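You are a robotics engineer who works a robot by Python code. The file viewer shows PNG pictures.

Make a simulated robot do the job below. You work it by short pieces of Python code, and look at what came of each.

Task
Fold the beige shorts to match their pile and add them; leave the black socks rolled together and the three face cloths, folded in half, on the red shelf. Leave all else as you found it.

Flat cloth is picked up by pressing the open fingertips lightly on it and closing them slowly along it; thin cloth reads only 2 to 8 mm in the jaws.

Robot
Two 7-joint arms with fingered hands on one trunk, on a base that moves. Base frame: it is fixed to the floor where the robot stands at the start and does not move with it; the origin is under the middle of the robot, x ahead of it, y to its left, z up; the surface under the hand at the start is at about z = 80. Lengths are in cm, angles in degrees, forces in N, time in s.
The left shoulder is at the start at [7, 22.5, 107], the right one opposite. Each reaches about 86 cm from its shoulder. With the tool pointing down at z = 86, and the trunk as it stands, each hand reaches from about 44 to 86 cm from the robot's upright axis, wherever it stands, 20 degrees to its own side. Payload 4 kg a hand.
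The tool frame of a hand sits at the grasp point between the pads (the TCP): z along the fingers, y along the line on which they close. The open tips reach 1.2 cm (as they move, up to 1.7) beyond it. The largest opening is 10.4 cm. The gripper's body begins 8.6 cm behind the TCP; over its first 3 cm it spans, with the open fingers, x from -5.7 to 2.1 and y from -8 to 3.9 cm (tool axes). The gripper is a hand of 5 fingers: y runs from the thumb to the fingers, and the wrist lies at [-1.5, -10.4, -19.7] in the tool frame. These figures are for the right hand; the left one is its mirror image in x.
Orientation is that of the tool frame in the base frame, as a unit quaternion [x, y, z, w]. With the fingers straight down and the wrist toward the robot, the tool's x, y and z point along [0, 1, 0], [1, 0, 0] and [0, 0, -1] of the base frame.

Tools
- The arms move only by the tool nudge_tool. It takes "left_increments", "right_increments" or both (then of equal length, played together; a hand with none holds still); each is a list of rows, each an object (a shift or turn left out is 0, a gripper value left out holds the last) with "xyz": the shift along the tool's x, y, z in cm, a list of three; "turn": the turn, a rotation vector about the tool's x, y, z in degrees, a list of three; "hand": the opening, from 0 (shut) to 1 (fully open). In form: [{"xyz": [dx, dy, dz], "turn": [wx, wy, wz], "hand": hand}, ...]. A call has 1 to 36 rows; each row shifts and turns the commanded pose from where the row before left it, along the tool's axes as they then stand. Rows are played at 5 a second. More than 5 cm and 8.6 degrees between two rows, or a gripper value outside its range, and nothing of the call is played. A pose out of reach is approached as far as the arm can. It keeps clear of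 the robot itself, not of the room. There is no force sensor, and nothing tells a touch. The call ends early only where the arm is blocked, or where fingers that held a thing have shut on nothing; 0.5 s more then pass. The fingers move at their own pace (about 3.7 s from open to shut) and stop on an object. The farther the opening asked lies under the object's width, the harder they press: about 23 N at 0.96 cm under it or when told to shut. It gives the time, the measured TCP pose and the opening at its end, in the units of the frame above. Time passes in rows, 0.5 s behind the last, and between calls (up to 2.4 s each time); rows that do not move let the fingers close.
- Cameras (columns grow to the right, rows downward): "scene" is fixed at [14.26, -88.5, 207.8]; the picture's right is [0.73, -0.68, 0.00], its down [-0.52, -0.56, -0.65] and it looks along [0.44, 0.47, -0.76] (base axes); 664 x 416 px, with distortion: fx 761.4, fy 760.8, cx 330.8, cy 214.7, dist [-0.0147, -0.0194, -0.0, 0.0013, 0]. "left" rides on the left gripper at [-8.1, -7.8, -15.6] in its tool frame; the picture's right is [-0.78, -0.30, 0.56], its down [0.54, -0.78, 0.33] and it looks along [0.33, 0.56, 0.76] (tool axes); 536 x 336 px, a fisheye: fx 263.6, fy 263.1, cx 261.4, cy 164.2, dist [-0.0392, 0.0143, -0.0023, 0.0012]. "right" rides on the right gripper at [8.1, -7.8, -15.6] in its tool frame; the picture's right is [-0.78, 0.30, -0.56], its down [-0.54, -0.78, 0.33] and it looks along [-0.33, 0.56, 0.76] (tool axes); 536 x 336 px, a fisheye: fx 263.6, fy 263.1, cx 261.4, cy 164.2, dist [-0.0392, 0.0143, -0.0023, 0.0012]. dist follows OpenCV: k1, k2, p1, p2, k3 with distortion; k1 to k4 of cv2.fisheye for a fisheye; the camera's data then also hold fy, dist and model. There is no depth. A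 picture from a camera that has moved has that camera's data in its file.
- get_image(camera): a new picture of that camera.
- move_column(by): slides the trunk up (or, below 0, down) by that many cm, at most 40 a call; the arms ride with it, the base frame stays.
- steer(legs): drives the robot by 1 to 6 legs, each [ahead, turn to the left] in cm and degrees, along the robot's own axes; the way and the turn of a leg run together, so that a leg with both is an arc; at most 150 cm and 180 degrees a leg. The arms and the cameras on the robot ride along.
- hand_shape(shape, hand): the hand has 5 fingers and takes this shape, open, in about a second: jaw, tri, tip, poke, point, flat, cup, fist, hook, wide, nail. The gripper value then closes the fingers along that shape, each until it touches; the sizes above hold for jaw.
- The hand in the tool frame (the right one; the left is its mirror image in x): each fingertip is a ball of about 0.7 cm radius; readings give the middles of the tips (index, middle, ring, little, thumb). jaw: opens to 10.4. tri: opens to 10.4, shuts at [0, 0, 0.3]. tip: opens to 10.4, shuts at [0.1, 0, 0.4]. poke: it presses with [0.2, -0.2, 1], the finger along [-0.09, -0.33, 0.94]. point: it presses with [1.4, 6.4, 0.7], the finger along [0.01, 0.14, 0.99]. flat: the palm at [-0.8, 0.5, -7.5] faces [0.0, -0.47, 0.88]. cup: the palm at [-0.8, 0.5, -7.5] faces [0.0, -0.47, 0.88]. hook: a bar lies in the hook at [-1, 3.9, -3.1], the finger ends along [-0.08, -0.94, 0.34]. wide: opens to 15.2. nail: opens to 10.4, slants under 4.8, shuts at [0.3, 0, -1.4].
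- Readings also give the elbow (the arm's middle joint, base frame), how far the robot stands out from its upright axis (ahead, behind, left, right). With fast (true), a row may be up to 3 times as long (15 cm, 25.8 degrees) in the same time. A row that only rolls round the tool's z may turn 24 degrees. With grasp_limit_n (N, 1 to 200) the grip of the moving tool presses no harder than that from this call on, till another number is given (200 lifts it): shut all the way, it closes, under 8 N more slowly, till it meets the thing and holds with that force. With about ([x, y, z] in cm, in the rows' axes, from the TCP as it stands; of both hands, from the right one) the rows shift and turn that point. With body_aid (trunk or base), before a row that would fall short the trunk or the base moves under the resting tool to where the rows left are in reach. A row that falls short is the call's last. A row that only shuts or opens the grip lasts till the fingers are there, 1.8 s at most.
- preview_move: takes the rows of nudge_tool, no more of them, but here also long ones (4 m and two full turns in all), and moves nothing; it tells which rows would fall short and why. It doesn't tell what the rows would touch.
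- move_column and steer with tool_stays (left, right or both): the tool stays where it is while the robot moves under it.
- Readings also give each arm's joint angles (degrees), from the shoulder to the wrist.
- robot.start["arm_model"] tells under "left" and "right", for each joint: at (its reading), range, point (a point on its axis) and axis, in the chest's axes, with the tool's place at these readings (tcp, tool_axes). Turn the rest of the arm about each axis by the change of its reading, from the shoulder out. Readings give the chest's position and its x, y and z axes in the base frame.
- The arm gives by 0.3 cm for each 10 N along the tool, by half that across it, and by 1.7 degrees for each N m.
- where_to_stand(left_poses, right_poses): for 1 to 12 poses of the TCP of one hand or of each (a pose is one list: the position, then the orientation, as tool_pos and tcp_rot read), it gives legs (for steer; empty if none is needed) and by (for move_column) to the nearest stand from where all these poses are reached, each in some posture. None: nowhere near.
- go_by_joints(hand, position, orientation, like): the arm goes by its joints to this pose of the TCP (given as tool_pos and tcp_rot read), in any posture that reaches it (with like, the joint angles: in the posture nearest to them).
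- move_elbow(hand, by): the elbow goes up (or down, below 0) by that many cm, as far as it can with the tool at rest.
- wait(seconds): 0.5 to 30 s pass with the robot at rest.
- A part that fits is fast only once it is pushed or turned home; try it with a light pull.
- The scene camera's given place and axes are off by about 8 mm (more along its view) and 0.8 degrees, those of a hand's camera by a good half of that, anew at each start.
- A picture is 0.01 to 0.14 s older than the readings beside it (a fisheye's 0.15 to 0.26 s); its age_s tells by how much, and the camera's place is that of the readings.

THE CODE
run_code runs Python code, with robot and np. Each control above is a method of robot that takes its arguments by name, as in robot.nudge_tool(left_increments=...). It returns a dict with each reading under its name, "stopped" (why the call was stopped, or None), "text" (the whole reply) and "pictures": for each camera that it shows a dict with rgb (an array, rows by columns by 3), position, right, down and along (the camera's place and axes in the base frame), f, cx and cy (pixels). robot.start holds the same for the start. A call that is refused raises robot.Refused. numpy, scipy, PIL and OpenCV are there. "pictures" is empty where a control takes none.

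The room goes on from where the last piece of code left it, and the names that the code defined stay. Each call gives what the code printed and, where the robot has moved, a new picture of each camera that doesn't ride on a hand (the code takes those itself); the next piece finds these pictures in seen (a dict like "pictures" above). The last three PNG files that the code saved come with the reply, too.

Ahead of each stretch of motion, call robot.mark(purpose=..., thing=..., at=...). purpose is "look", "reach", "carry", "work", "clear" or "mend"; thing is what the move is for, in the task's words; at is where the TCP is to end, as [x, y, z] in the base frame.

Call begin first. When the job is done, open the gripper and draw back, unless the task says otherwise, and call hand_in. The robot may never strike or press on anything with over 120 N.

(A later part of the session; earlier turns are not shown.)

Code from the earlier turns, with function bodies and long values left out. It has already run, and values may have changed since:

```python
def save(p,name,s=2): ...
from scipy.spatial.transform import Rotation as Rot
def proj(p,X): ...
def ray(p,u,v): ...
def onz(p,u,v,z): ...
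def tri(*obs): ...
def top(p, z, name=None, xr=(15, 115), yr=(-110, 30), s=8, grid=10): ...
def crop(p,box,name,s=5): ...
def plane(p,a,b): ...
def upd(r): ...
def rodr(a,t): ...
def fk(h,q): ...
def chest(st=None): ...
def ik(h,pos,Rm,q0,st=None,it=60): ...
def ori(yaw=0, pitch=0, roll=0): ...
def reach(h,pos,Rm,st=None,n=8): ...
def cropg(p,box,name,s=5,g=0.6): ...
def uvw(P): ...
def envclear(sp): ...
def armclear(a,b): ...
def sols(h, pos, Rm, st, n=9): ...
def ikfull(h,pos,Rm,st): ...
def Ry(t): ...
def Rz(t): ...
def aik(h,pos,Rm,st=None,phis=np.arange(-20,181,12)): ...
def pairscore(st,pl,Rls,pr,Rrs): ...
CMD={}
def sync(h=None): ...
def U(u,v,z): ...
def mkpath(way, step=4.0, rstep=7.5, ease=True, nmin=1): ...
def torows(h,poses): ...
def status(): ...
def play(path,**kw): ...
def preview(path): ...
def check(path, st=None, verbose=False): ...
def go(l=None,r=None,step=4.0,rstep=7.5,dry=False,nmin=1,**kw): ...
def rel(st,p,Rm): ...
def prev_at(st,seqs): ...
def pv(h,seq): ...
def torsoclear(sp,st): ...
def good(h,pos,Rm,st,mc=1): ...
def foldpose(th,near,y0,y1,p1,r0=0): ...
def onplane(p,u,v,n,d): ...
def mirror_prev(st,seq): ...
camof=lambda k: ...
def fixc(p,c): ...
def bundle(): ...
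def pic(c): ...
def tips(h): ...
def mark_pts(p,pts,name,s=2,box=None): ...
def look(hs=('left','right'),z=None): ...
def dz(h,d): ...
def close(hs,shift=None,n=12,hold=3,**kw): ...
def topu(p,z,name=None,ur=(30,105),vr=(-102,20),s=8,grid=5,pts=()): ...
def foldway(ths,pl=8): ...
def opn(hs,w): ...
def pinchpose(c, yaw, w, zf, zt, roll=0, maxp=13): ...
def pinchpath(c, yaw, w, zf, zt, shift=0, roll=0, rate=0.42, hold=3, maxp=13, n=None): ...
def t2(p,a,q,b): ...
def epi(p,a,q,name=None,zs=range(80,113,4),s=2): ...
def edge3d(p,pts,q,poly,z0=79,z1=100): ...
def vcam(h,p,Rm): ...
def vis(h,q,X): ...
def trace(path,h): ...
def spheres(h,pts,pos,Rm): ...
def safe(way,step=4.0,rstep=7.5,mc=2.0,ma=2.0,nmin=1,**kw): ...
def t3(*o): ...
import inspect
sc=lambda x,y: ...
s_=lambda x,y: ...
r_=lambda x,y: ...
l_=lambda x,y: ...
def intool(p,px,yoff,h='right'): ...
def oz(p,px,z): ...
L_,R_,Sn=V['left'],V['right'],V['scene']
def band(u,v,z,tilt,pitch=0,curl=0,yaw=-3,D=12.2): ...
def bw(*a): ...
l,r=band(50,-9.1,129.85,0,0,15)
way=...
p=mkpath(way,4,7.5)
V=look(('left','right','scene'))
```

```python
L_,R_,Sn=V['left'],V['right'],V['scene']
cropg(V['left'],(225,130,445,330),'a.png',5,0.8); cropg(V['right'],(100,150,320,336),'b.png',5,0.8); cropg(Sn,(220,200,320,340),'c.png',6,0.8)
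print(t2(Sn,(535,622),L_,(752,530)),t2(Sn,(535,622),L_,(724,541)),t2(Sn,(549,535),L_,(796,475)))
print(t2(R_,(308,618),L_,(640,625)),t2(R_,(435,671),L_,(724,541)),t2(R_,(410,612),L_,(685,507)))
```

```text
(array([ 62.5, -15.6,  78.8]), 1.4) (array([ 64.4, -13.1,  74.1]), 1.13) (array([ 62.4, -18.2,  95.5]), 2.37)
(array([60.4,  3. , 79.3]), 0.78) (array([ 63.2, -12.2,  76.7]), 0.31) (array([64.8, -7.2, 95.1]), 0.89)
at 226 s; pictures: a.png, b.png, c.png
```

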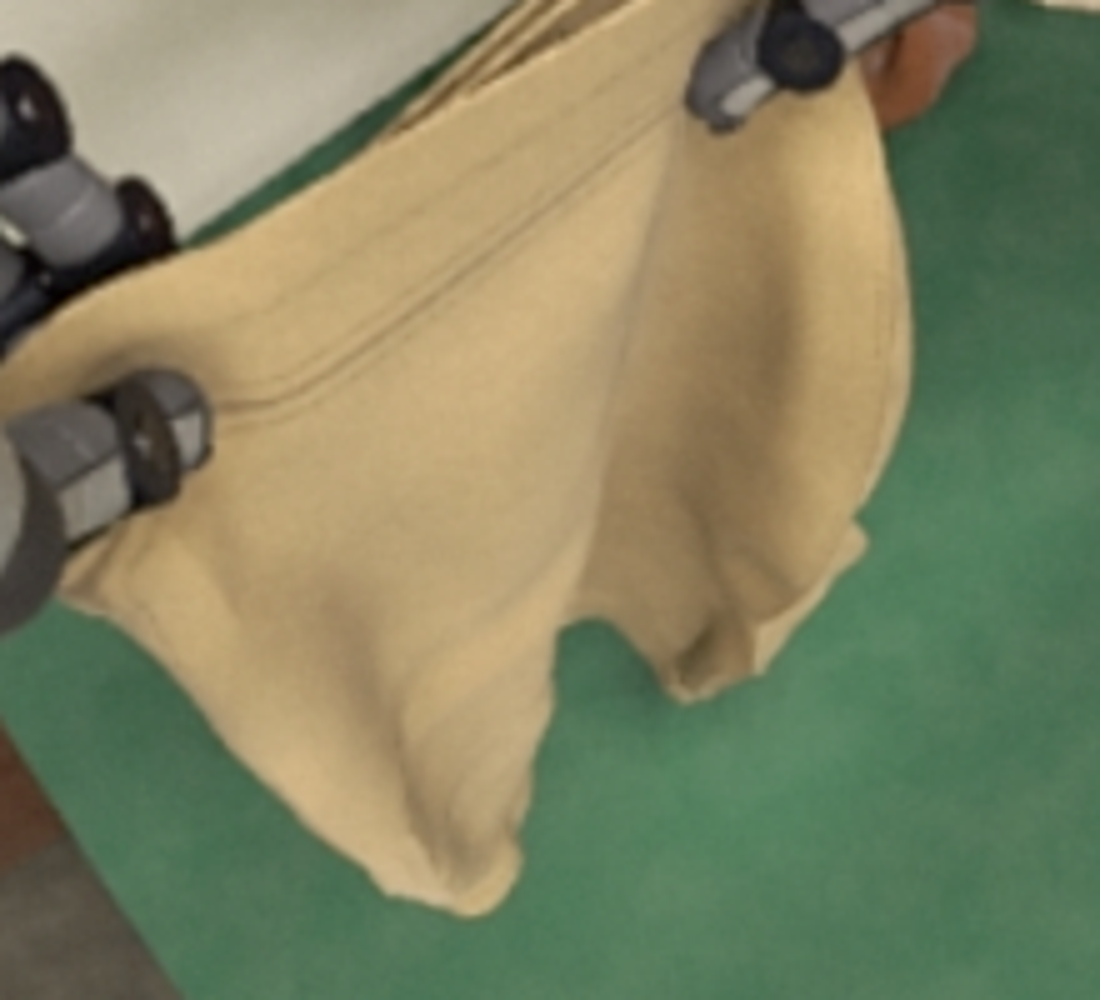

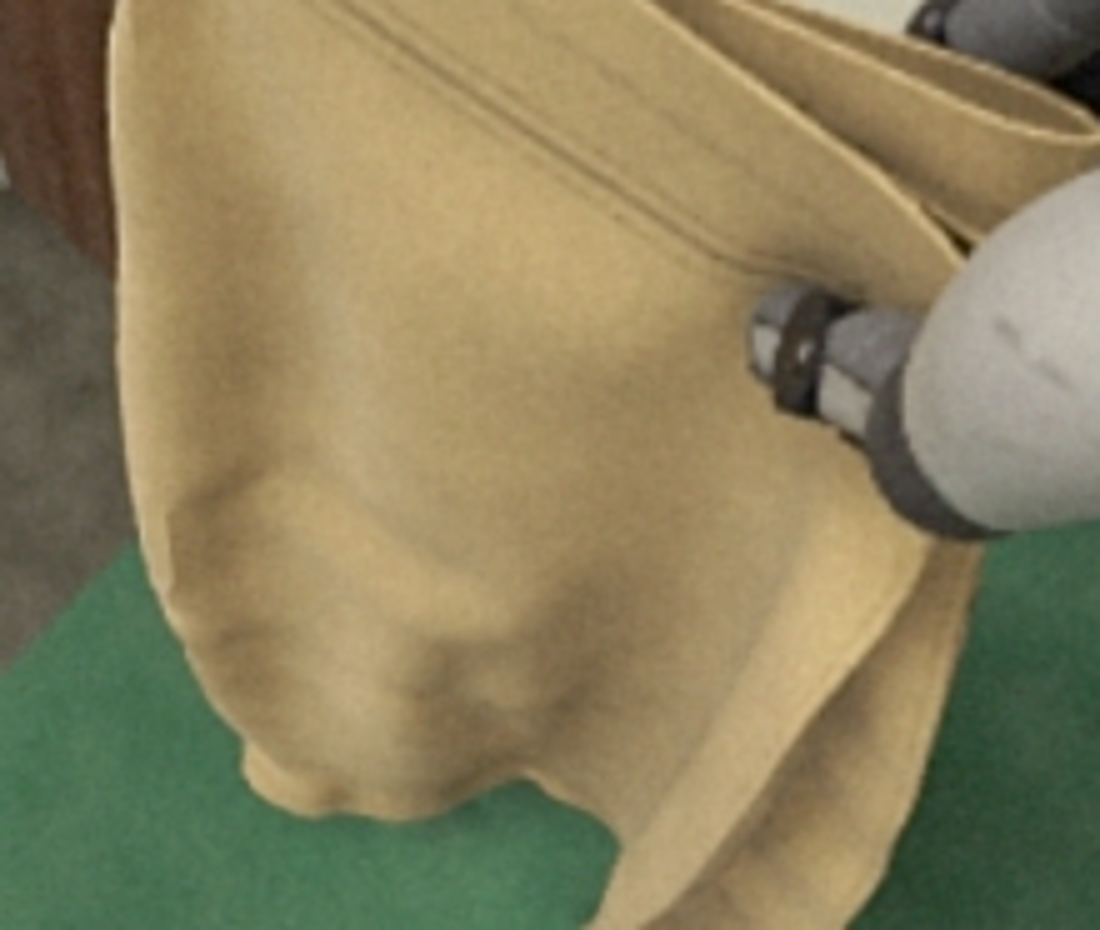

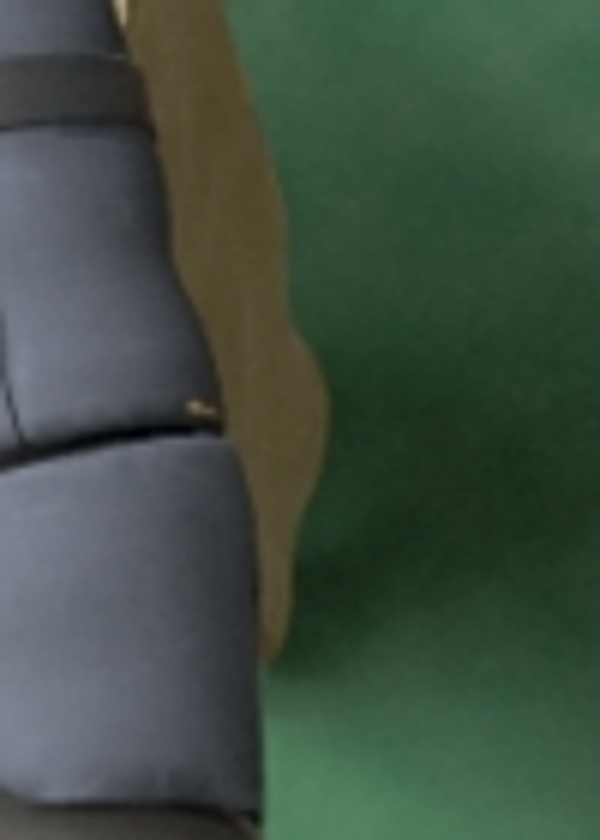

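```python
robot.mark(purpose='work',thing='beige shorts',at=U(47,1,117).tolist())
safe(bw((61,-1,124,14,14,12),(55,2,121.5,13,18,8),(47,2,117,11,22,5)),2.2,6)
V=look(('left','right','scene'))
```

```text
(11, {'left': (26.9, 'red', 0), 'right': (11.1, 'sideshelf', 0), 'arms': (7.3, 10)}, {'left': [7.0, 32.0, 126.0], 'right': [36.0, -45.0, 123.0]})
left [ 47.28   5.55 118.22] err [-0.07  0.07  0.06] 0.1 w 0.27 elbow [6.6, 32.4, 126.6] q [71.0, 94.0, -61.0, 122.0, 102.0, -36.0, 20.0]
right [ 46.65  -6.44 115.86] err [-0.08  0.04  0.02] 0.2 w 0.31 elbow [36.3, -45.2, 122.3] q [84.0, 0.0, -81.0, 109.0, 24.0, -92.0, 104.0]
base [-2.73, -23.03, -2.4] chest [-2.52, -22.75, 125.45] t 228.5
at 229 s; pictures: scene, a.png, b.png, c.png
```

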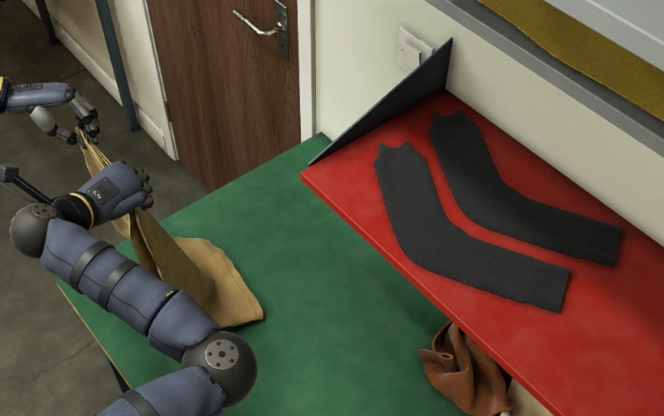

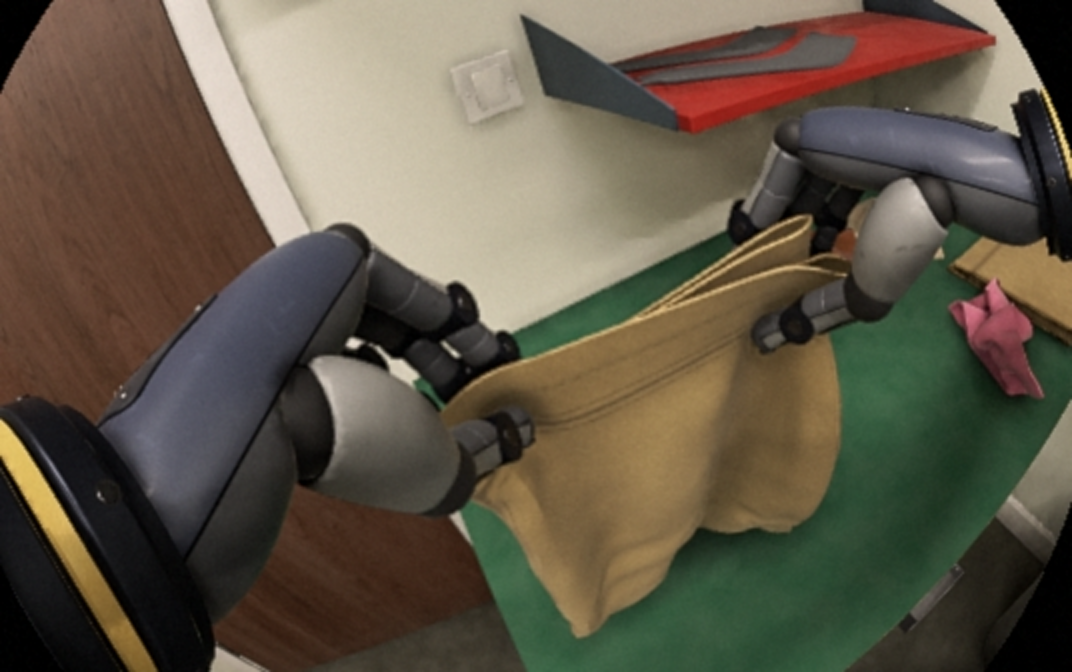

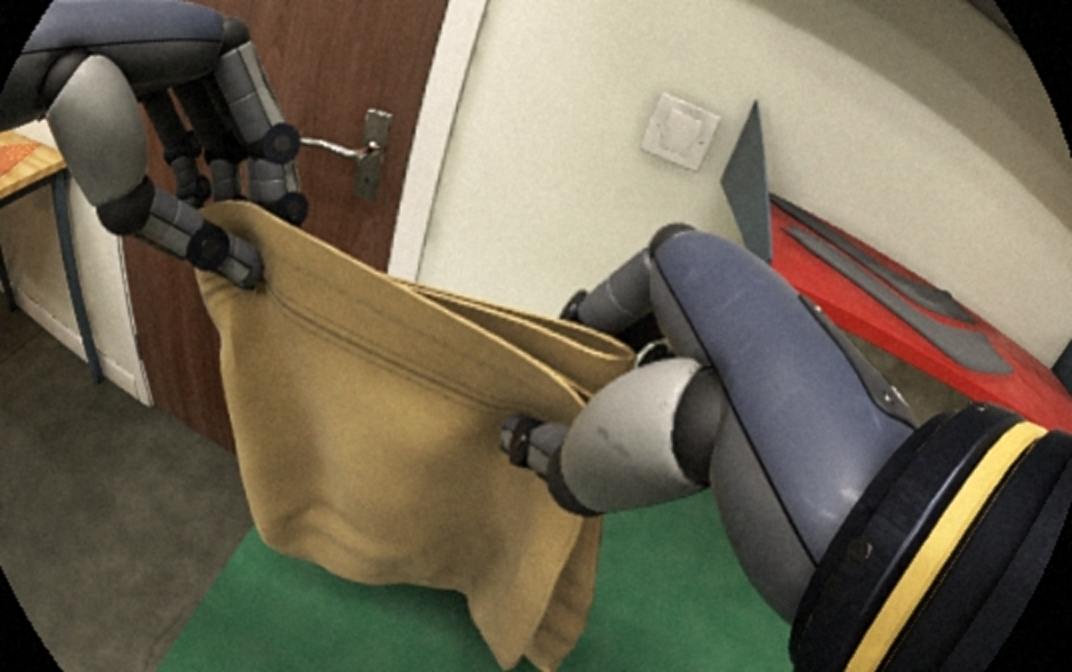

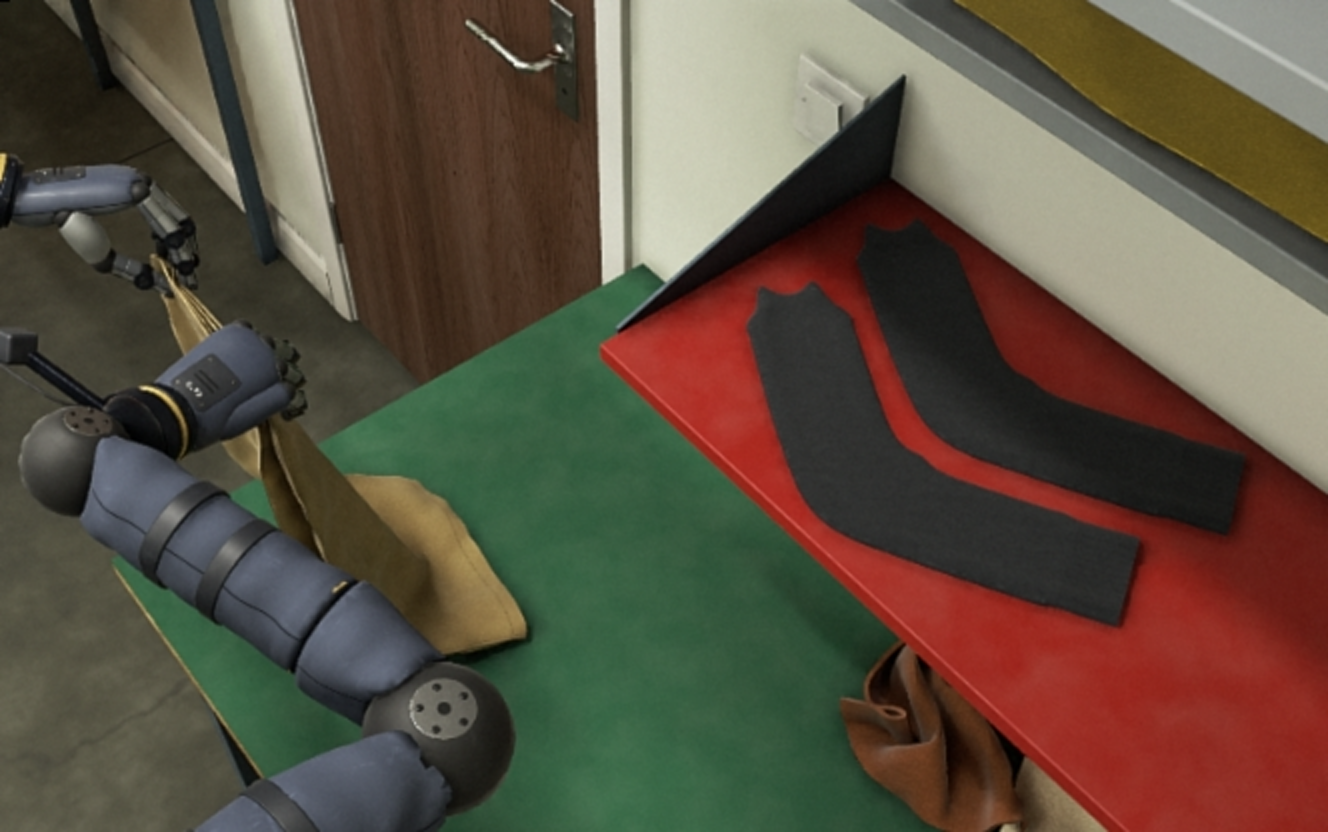

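```python
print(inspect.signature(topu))
L_,R_,Sn=V['left'],V['right'],V['scene']
topu(Sn,81,'a.png',(25,75),(-30,22),16); cropg(Sn,(120,200,290,350),'b.png',6,0.8); topu(L_,81,'c.png',(25,75),(-30,22),16)
```

```text
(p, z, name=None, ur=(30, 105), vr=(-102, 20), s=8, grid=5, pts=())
at 229 s; pictures: a.png, b.png, c.png
```

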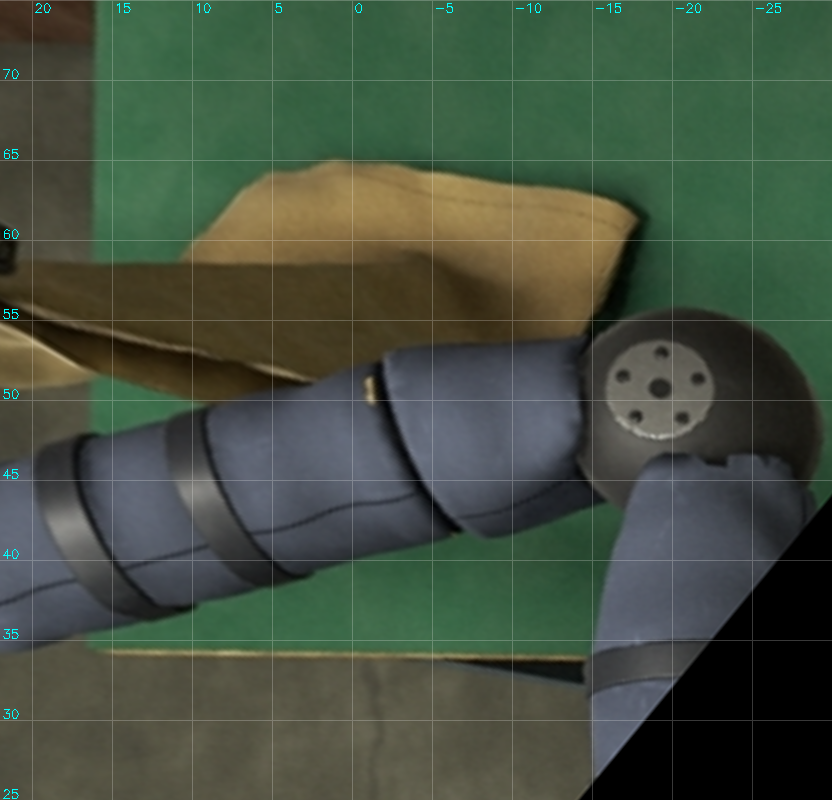

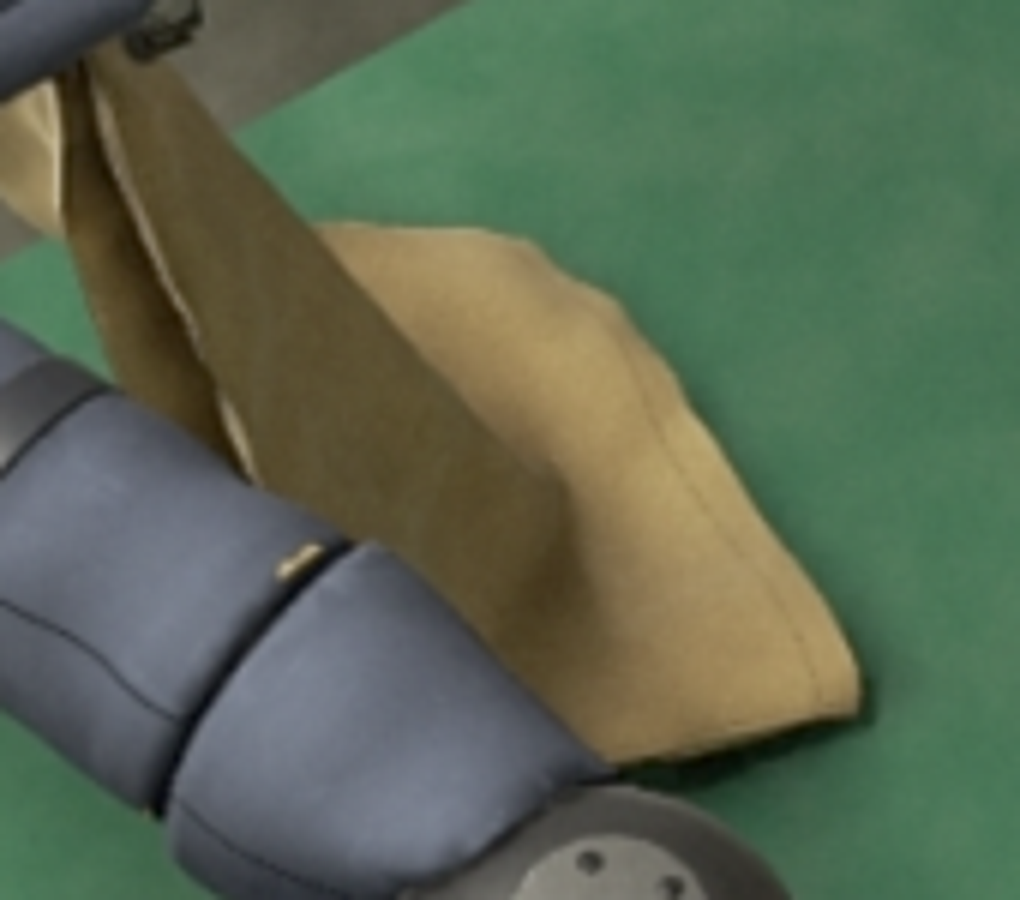

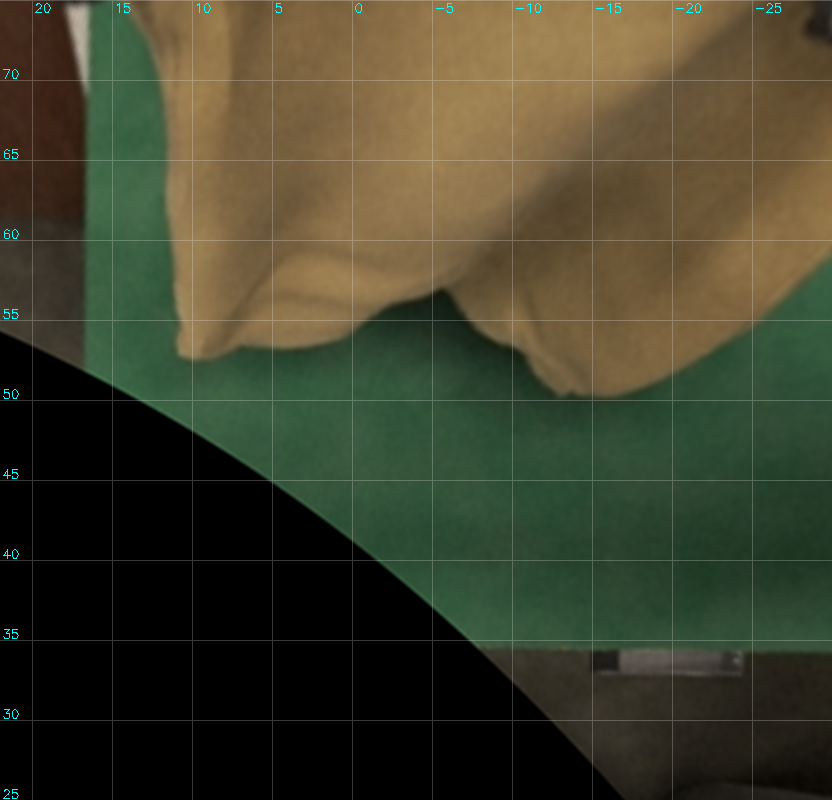

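```python
robot.mark(purpose='work',thing='beige shorts',at=U(27,1,112).tolist())
ok=safe(bw((38.5,1.5,112,8,22,3)),2.5,6)
if ok:
    r=upd(robot.steer(legs=[[-11,0]])); print(r['stopped']); sync(); status()
V=look(('left','right','scene'))
topu(V['scene'],81,'c.png',(20,70),(-30,22),16)
```

```text
(6, {'left': (34.3, 'table', 5), 'right': (12.2, 'sideshelf', 0), 'arms': (6.7, 5)}, {'left': [-3.0, 31.0, 130.0], 'right': [36.0, -42.0, 120.0]})
left [ 38.77   5.54 112.93] err [-0.07  0.06  0.08] 0.3 w 0.27 elbow [-3.2, 31.1, 129.2] q [72.0, 112.0, -79.0, 137.0, 110.0, -18.0, 8.0]
right [ 38.26  -6.51 111.19] err [0.05 0.07 0.04] 0.3 w 0.31 elbow [36.2, -41.5, 123.8] q [87.0, -6.0, -92.0, 119.0, 25.0, -104.0, 120.0]
base [-2.72, -23.03, -2.4] chest [-2.52, -22.76, 125.56] t 230.8
None
left [ 27.97   6.12 112.92] err [0. 0. 0.] 0.0 w 0.27 elbow [-14.2, 31.5, 129.2] q [72.0, 112.0, -79.0, 137.0, 111.0, -18.0, 8.0]
right [ 27.43  -5.95 111.17] err [0. 0. 0.] 0.0 w 0.31 elbow [25.4, -41.0, 123.8] q [87.0, -6.0, -92.0, 119.0, 25.0, -104.0, 120.0]
base [-13.54, -22.26, -2.0] chest [-13.28, -22.3, 125.56] t 232.7
at 234 s; pictures: scene, a.png, b.png, c.png
```

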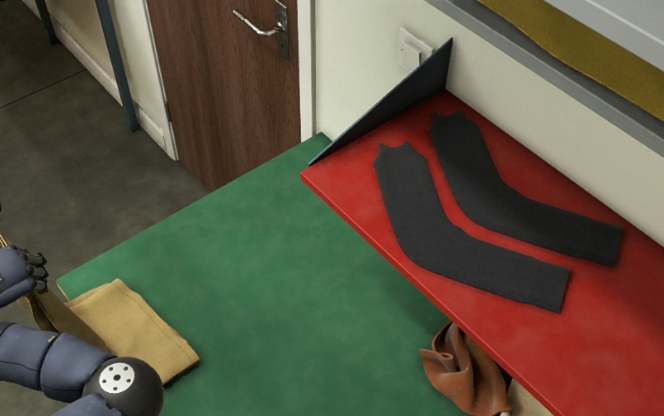

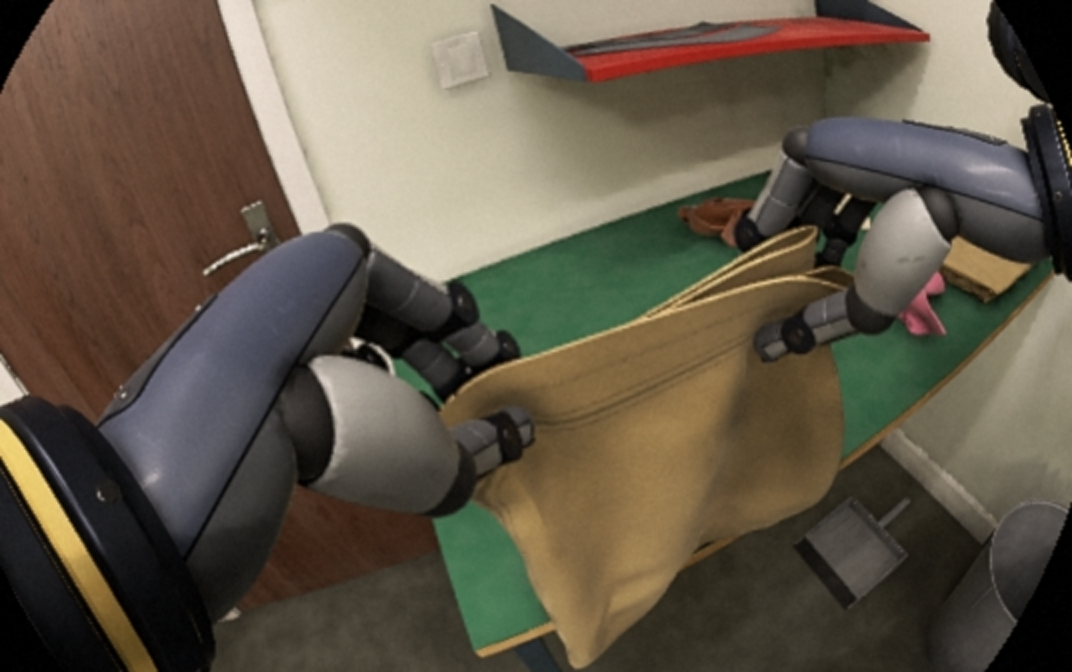

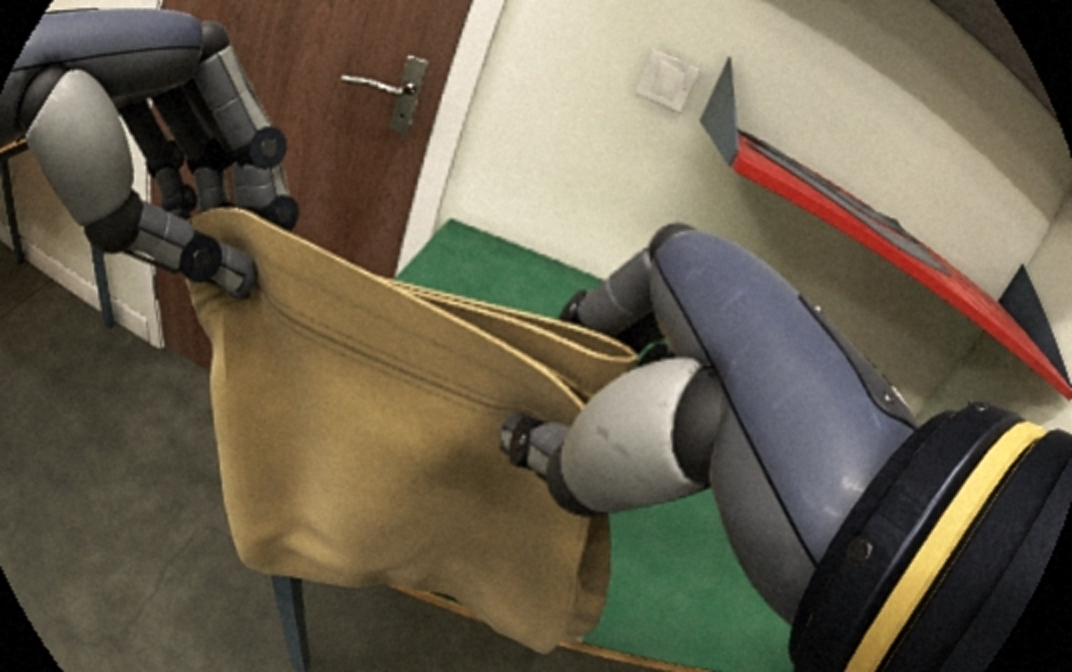

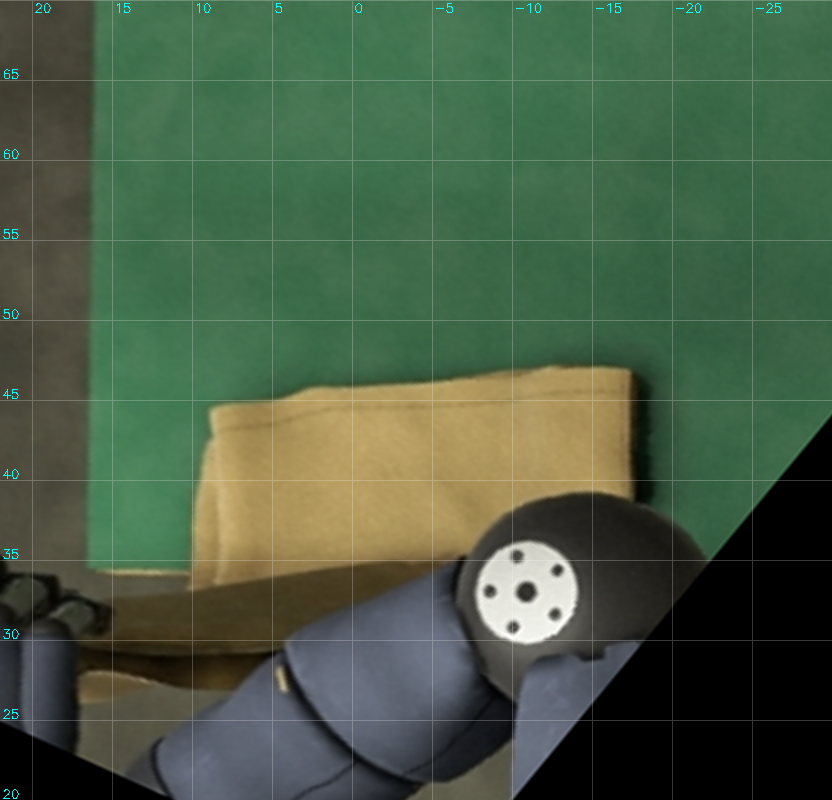

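```python
print(uvw(CMD['left'][0]),uvw(CMD['right'][0]))
robot.mark(purpose='mend',thing='beige shorts',at=U(42,1,119).tolist())
safe(bw((34,1.5,117.5,7,15,3),(42,1.5,119,7,10,3)),2.2,6)
V=look(('left','right','scene'))
topu(V['scene'],81,'c.png',(20,70),(-30,22),16)
```

```text
[ 27.6047507    7.59954203 112.92      ] [ 27.70772899  -4.48209261 111.17      ]
(9, {'left': (35.7, 'table', 0), 'right': (12.0, 'sideshelf', 6), 'arms': (6.7, 0)}, {'left': [5.0, 31.0, 124.0], 'right': [26.0, -45.0, 127.0]})
left [ 42.18   5.27 119.88] err [-0.16 -0.04  0.14] 0.3 w 0.27 elbow [4.5, 31.3, 124.1] q [74.0, 78.0, -56.0, 106.0, 99.0, -55.0, 30.0]
right [ 41.63  -6.75 118.26] err [-0.07  0.03  0.  ] 0.1 w 0.31 elbow [25.4, -45.5, 129.5] q [97.0, 2.0, -82.0, 92.0, 49.0, -79.0, 97.0]
base [-13.54, -22.26, -2.0] chest [-13.43, -22.3, 125.4] t 236.5
at 238 s; pictures: scene, a.png, b.png, c.png
```

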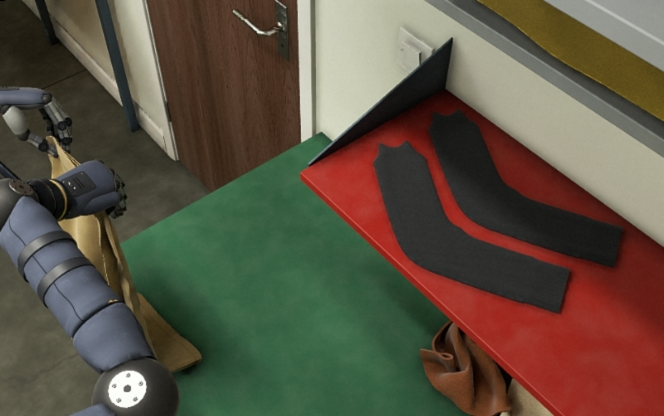

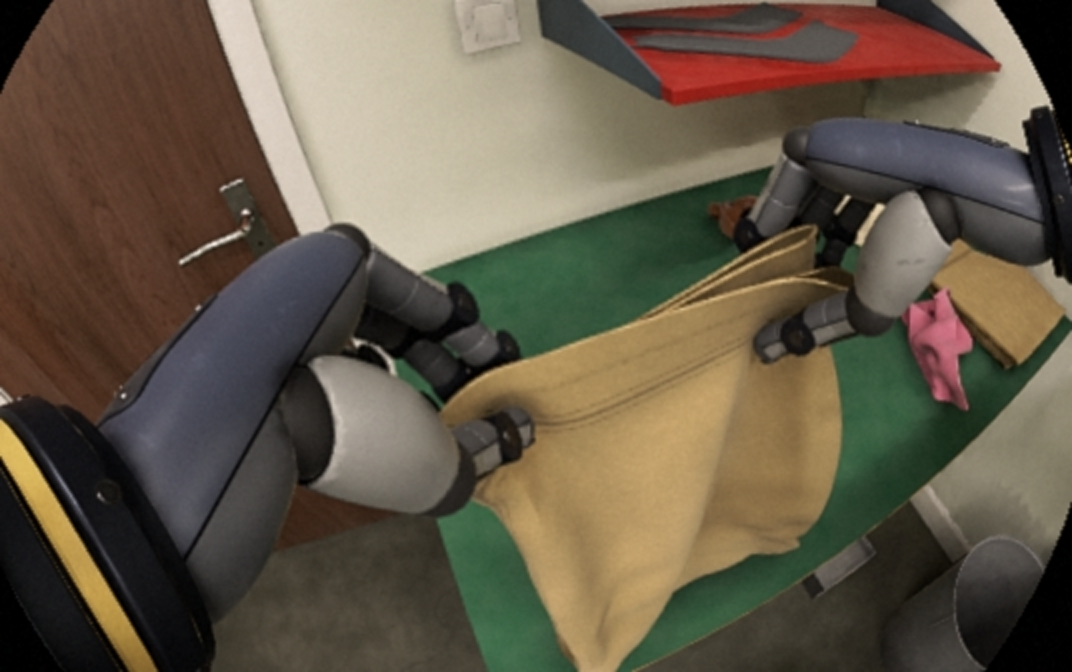

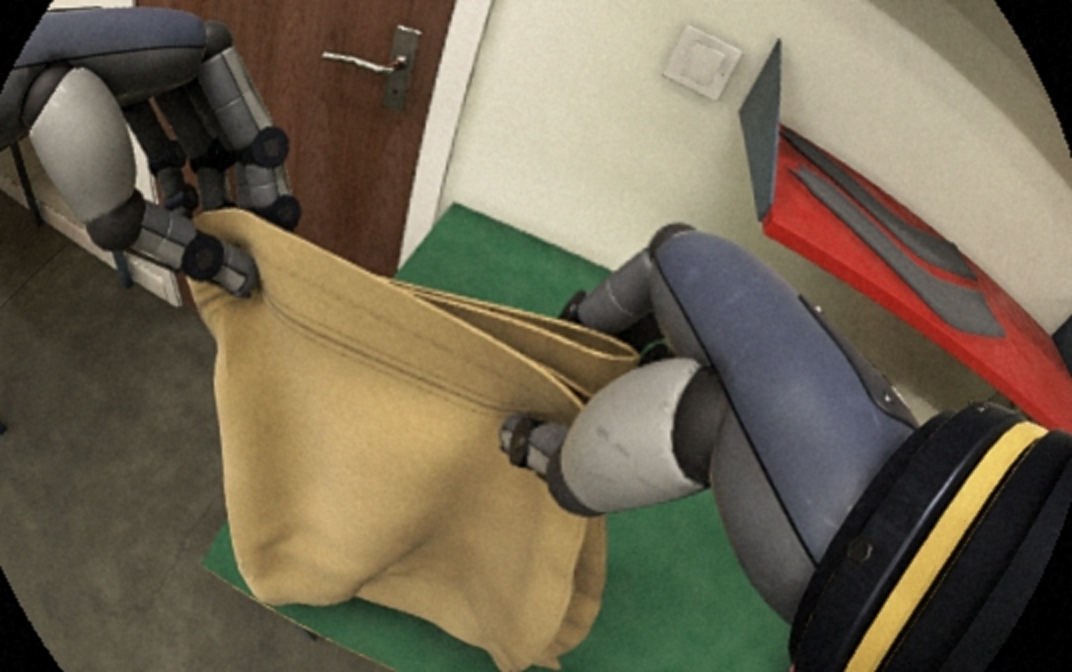

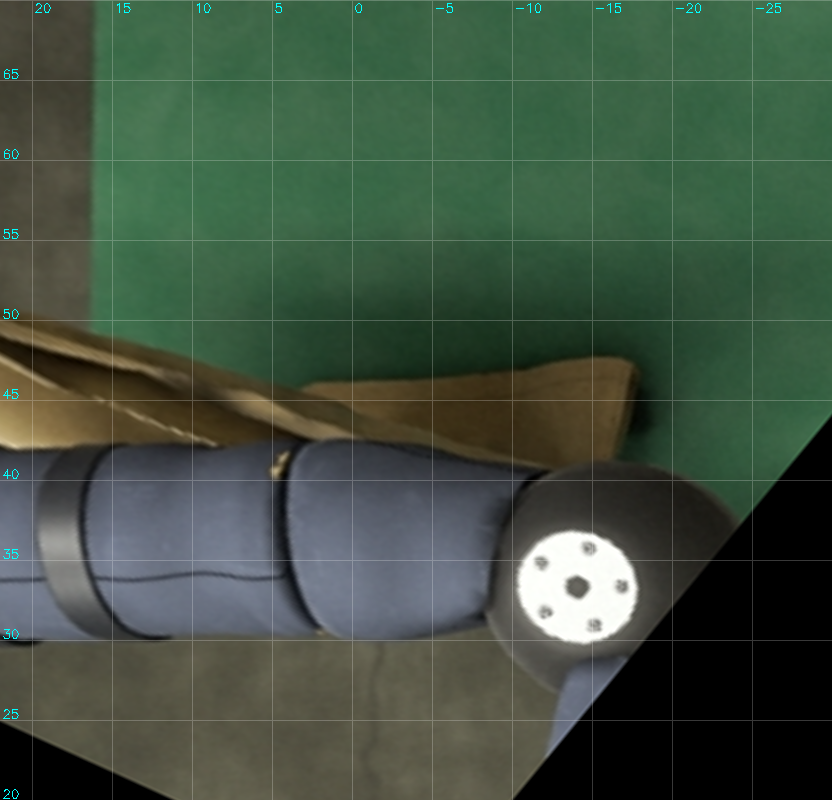

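```python
robot.mark(purpose='mend',thing='beige shorts',at=U(52,1,122).tolist())
safe(bw((52,1.5,122,8,12,3)),2.0,6)
V=look(('left','right','scene'))
topu(V['scene'],81,'c.png',(20,70),(-30,22),16)
```

```text
(7, {'left': (33.1, 'red', 6), 'right': (11.9, 'sideshelf', 0), 'arms': (6.7, 0)}, {'left': [14.0, 27.0, 124.0], 'right': [25.0, -43.0, 130.0]})
left [ 52.24   4.66 122.9 ] err [-0.08 -0.1   0.05] 0.5 w 0.27 elbow [13.7, 26.7, 124.1] q [82.0, 60.0, -57.0, 84.0, 95.0, -61.0, 22.0]
right [ 51.69  -7.36 121.11] err [-0.   -0.06 -0.04] 0.2 w 0.31 elbow [25.3, -43.5, 130.3] q [98.0, -2.0, -81.0, 70.0, 52.0, -68.0, 82.0]
base [-13.54, -22.26, -2.0] chest [-13.33, -22.31, 125.52] t 239.5
at 241 s; pictures: scene, a.png, b.png, c.png
```

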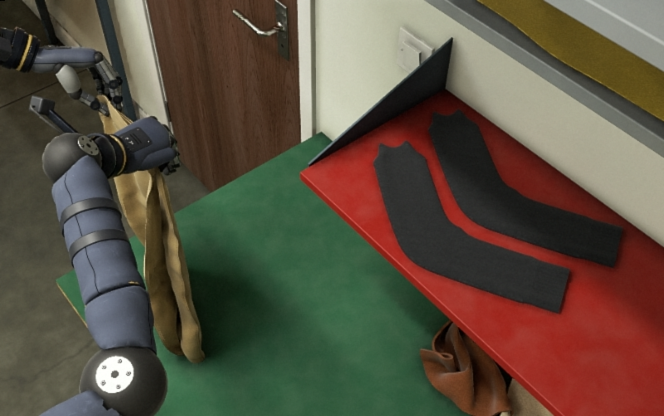

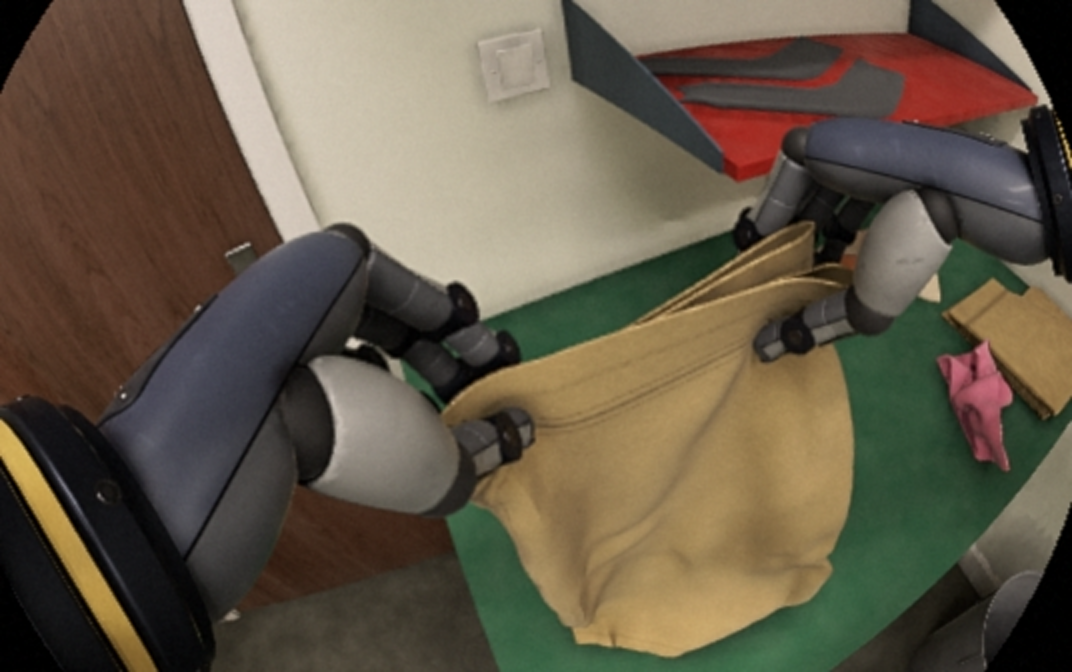

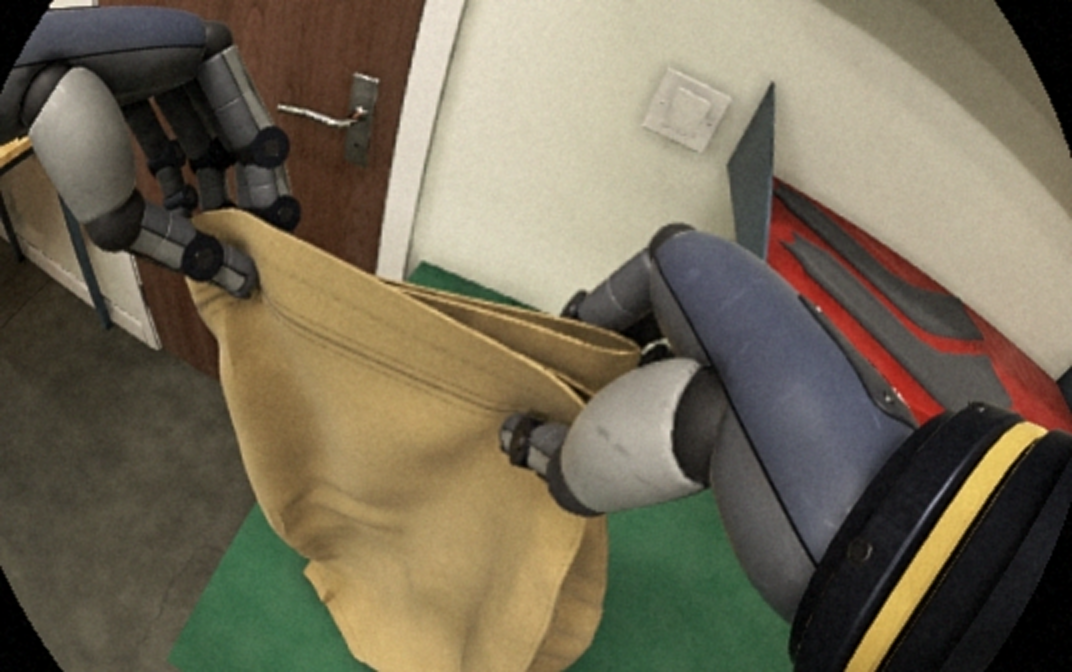

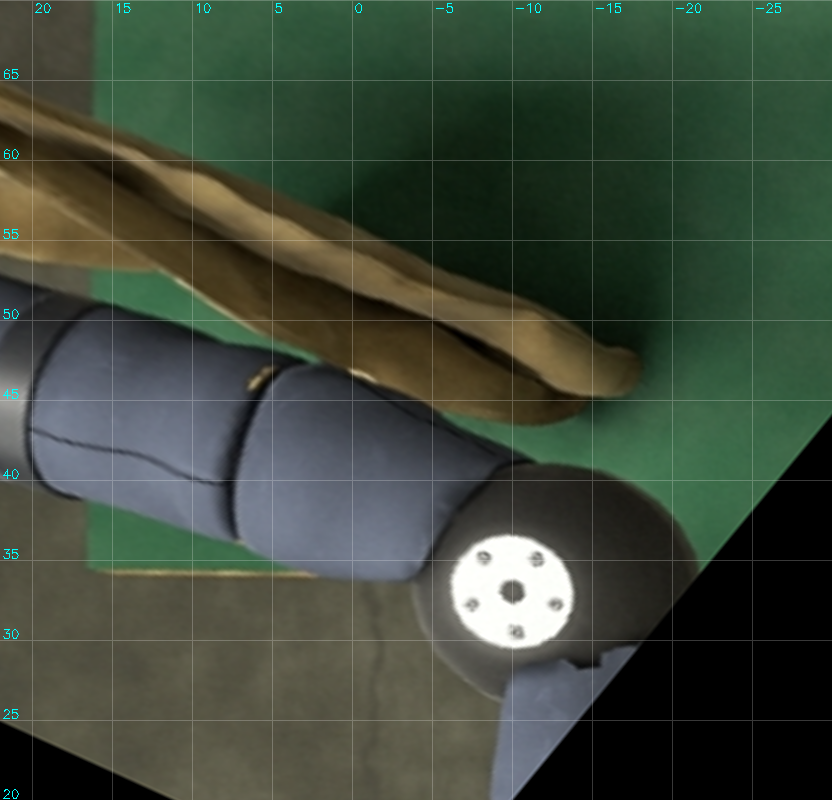

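```python
way=bw((56,0,126.5,13,14,8),(62,-3,126.8,13,16,12),(60,-1,123.5,14,16,12),(54,1.5,121,13,18,8),(46,1.5,116.5,10,22,5),(36.5,1.5,112,7,22,3))
robot.mark(purpose='mend',thing='beige shorts',at=U(36.5,1.5,112).tolist())
safe(way,2.2,6)
V=look(('left','right','scene'))
topu(V['scene'],81,'c.png',(20,70),(-30,22),16)
```

```text
(22, {'left': (27.2, 'red', 6), 'right': (11.7, 'sideshelf', 14), 'arms': (6.7, 21)}, {'left': [-5.0, 33.0, 127.0], 'right': [26.0, -44.0, 124.0]})
left [ 36.73   5.6  112.87] err [-0.11 -0.    0.13] 0.3 w 0.27 elbow [-4.7, 32.9, 127.0] q [58.0, 95.0, -62.0, 123.0, 101.0, -21.0, 18.0]
right [ 36.16  -6.45 111.3 ] err [-0.05  0.04  0.04] 0.2 w 0.31 elbow [25.7, -44.4, 123.9] q [87.0, -0.0, -91.0, 108.0, 25.0, -90.0, 111.0]
base [-13.54, -22.26, -2.0] chest [-13.37, -22.3, 125.52] t 246.1
at 247 s; pictures: scene, a.png, b.png, c.png
```

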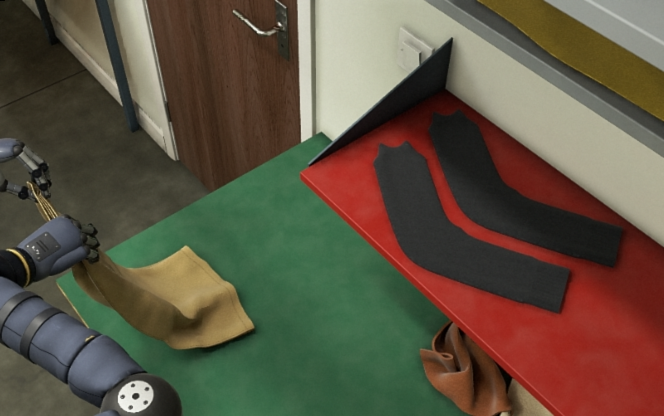

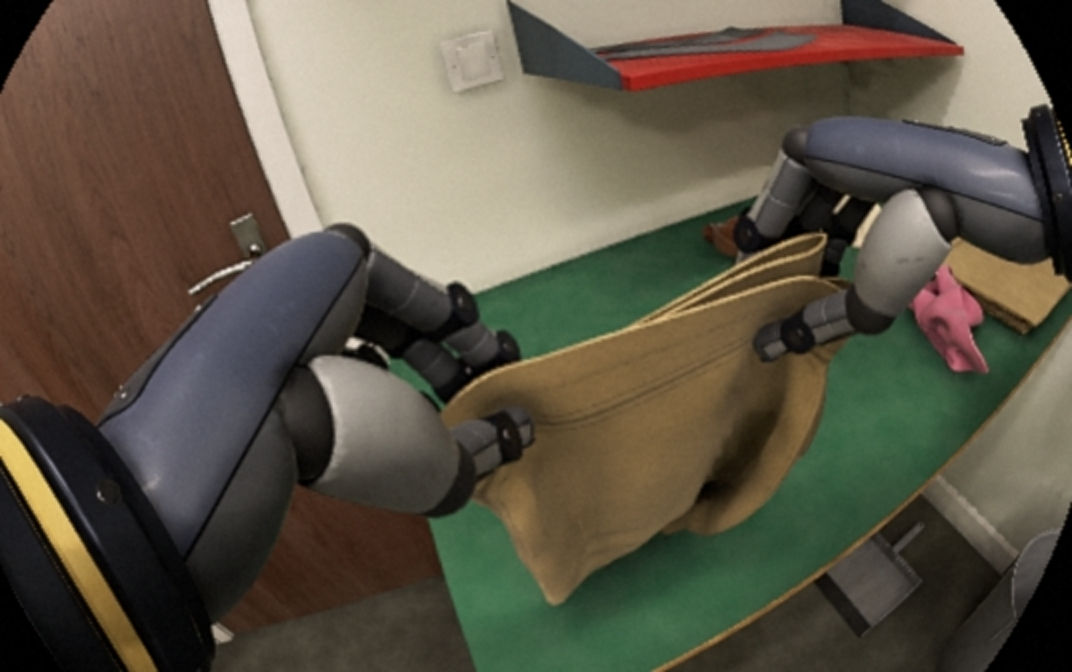

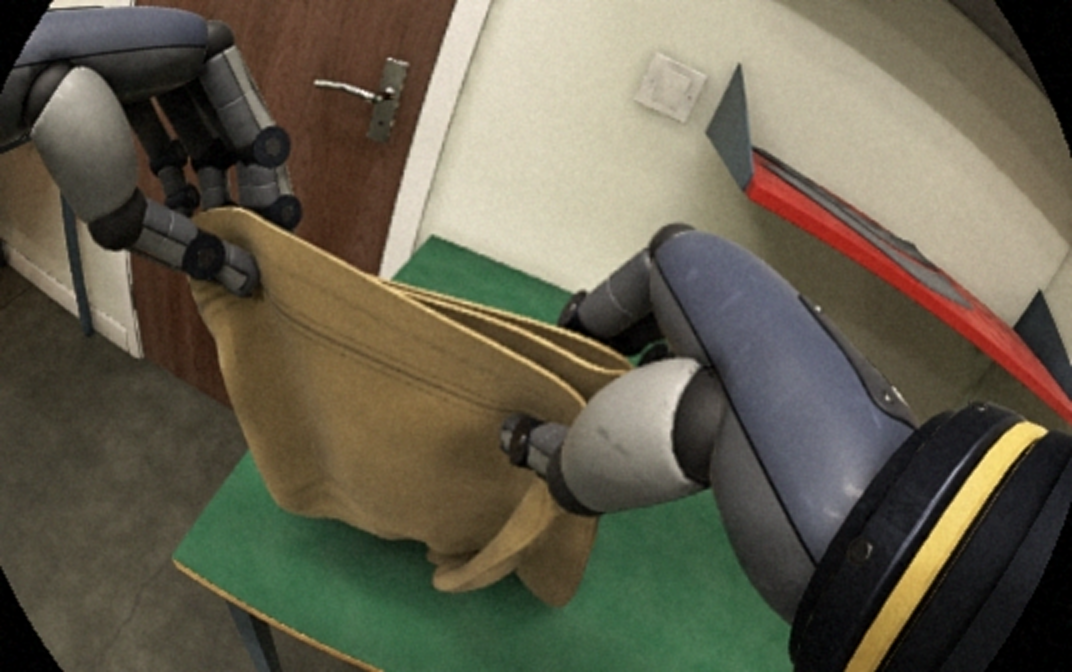

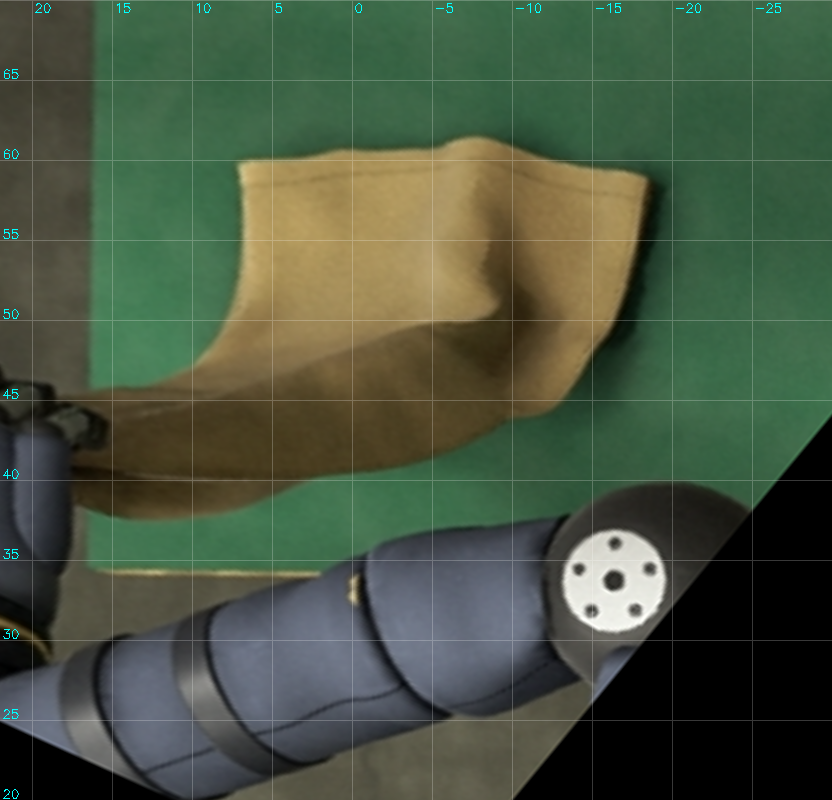

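```python
way=bw((48,0,120.5,12,20,5),(57,-5,127,16,16,6),(61,-9,128,17,16,6))
robot.mark(purpose='mend',thing='beige shorts',at=U(61,-9,128).tolist())
safe(way,2.5,6)
V=look(('left','right','scene'))
```

```text
(15, {'left': (24.1, 'red', 14), 'right': (9.3, 'sideshelf', 14), 'arms': (6.8, 0)}, {'left': [24.0, 15.0, 129.0], 'right': [25.0, -51.0, 129.0]})
left [ 60.71  -6.53 129.89] err [-0.03 -0.12  0.11] 0.2 w 0.27 elbow [23.8, 14.8, 129.5] q [96.0, 32.0, -59.0, 59.0, 81.0, -68.0, 18.0]
right [ 60.05 -18.11 126.19] err [-0.08 -0.05 -0.03] 0.4 w 0.31 elbow [25.1, -50.6, 129.1] q [95.0, 10.0, -73.0, 64.0, 58.0, -54.0, 64.0]
base [-13.54, -22.26, -2.0] chest [-13.35, -22.32, 125.7] t 250.0
at 251 s; pictures: scene, a.png, b.png, c.png
```

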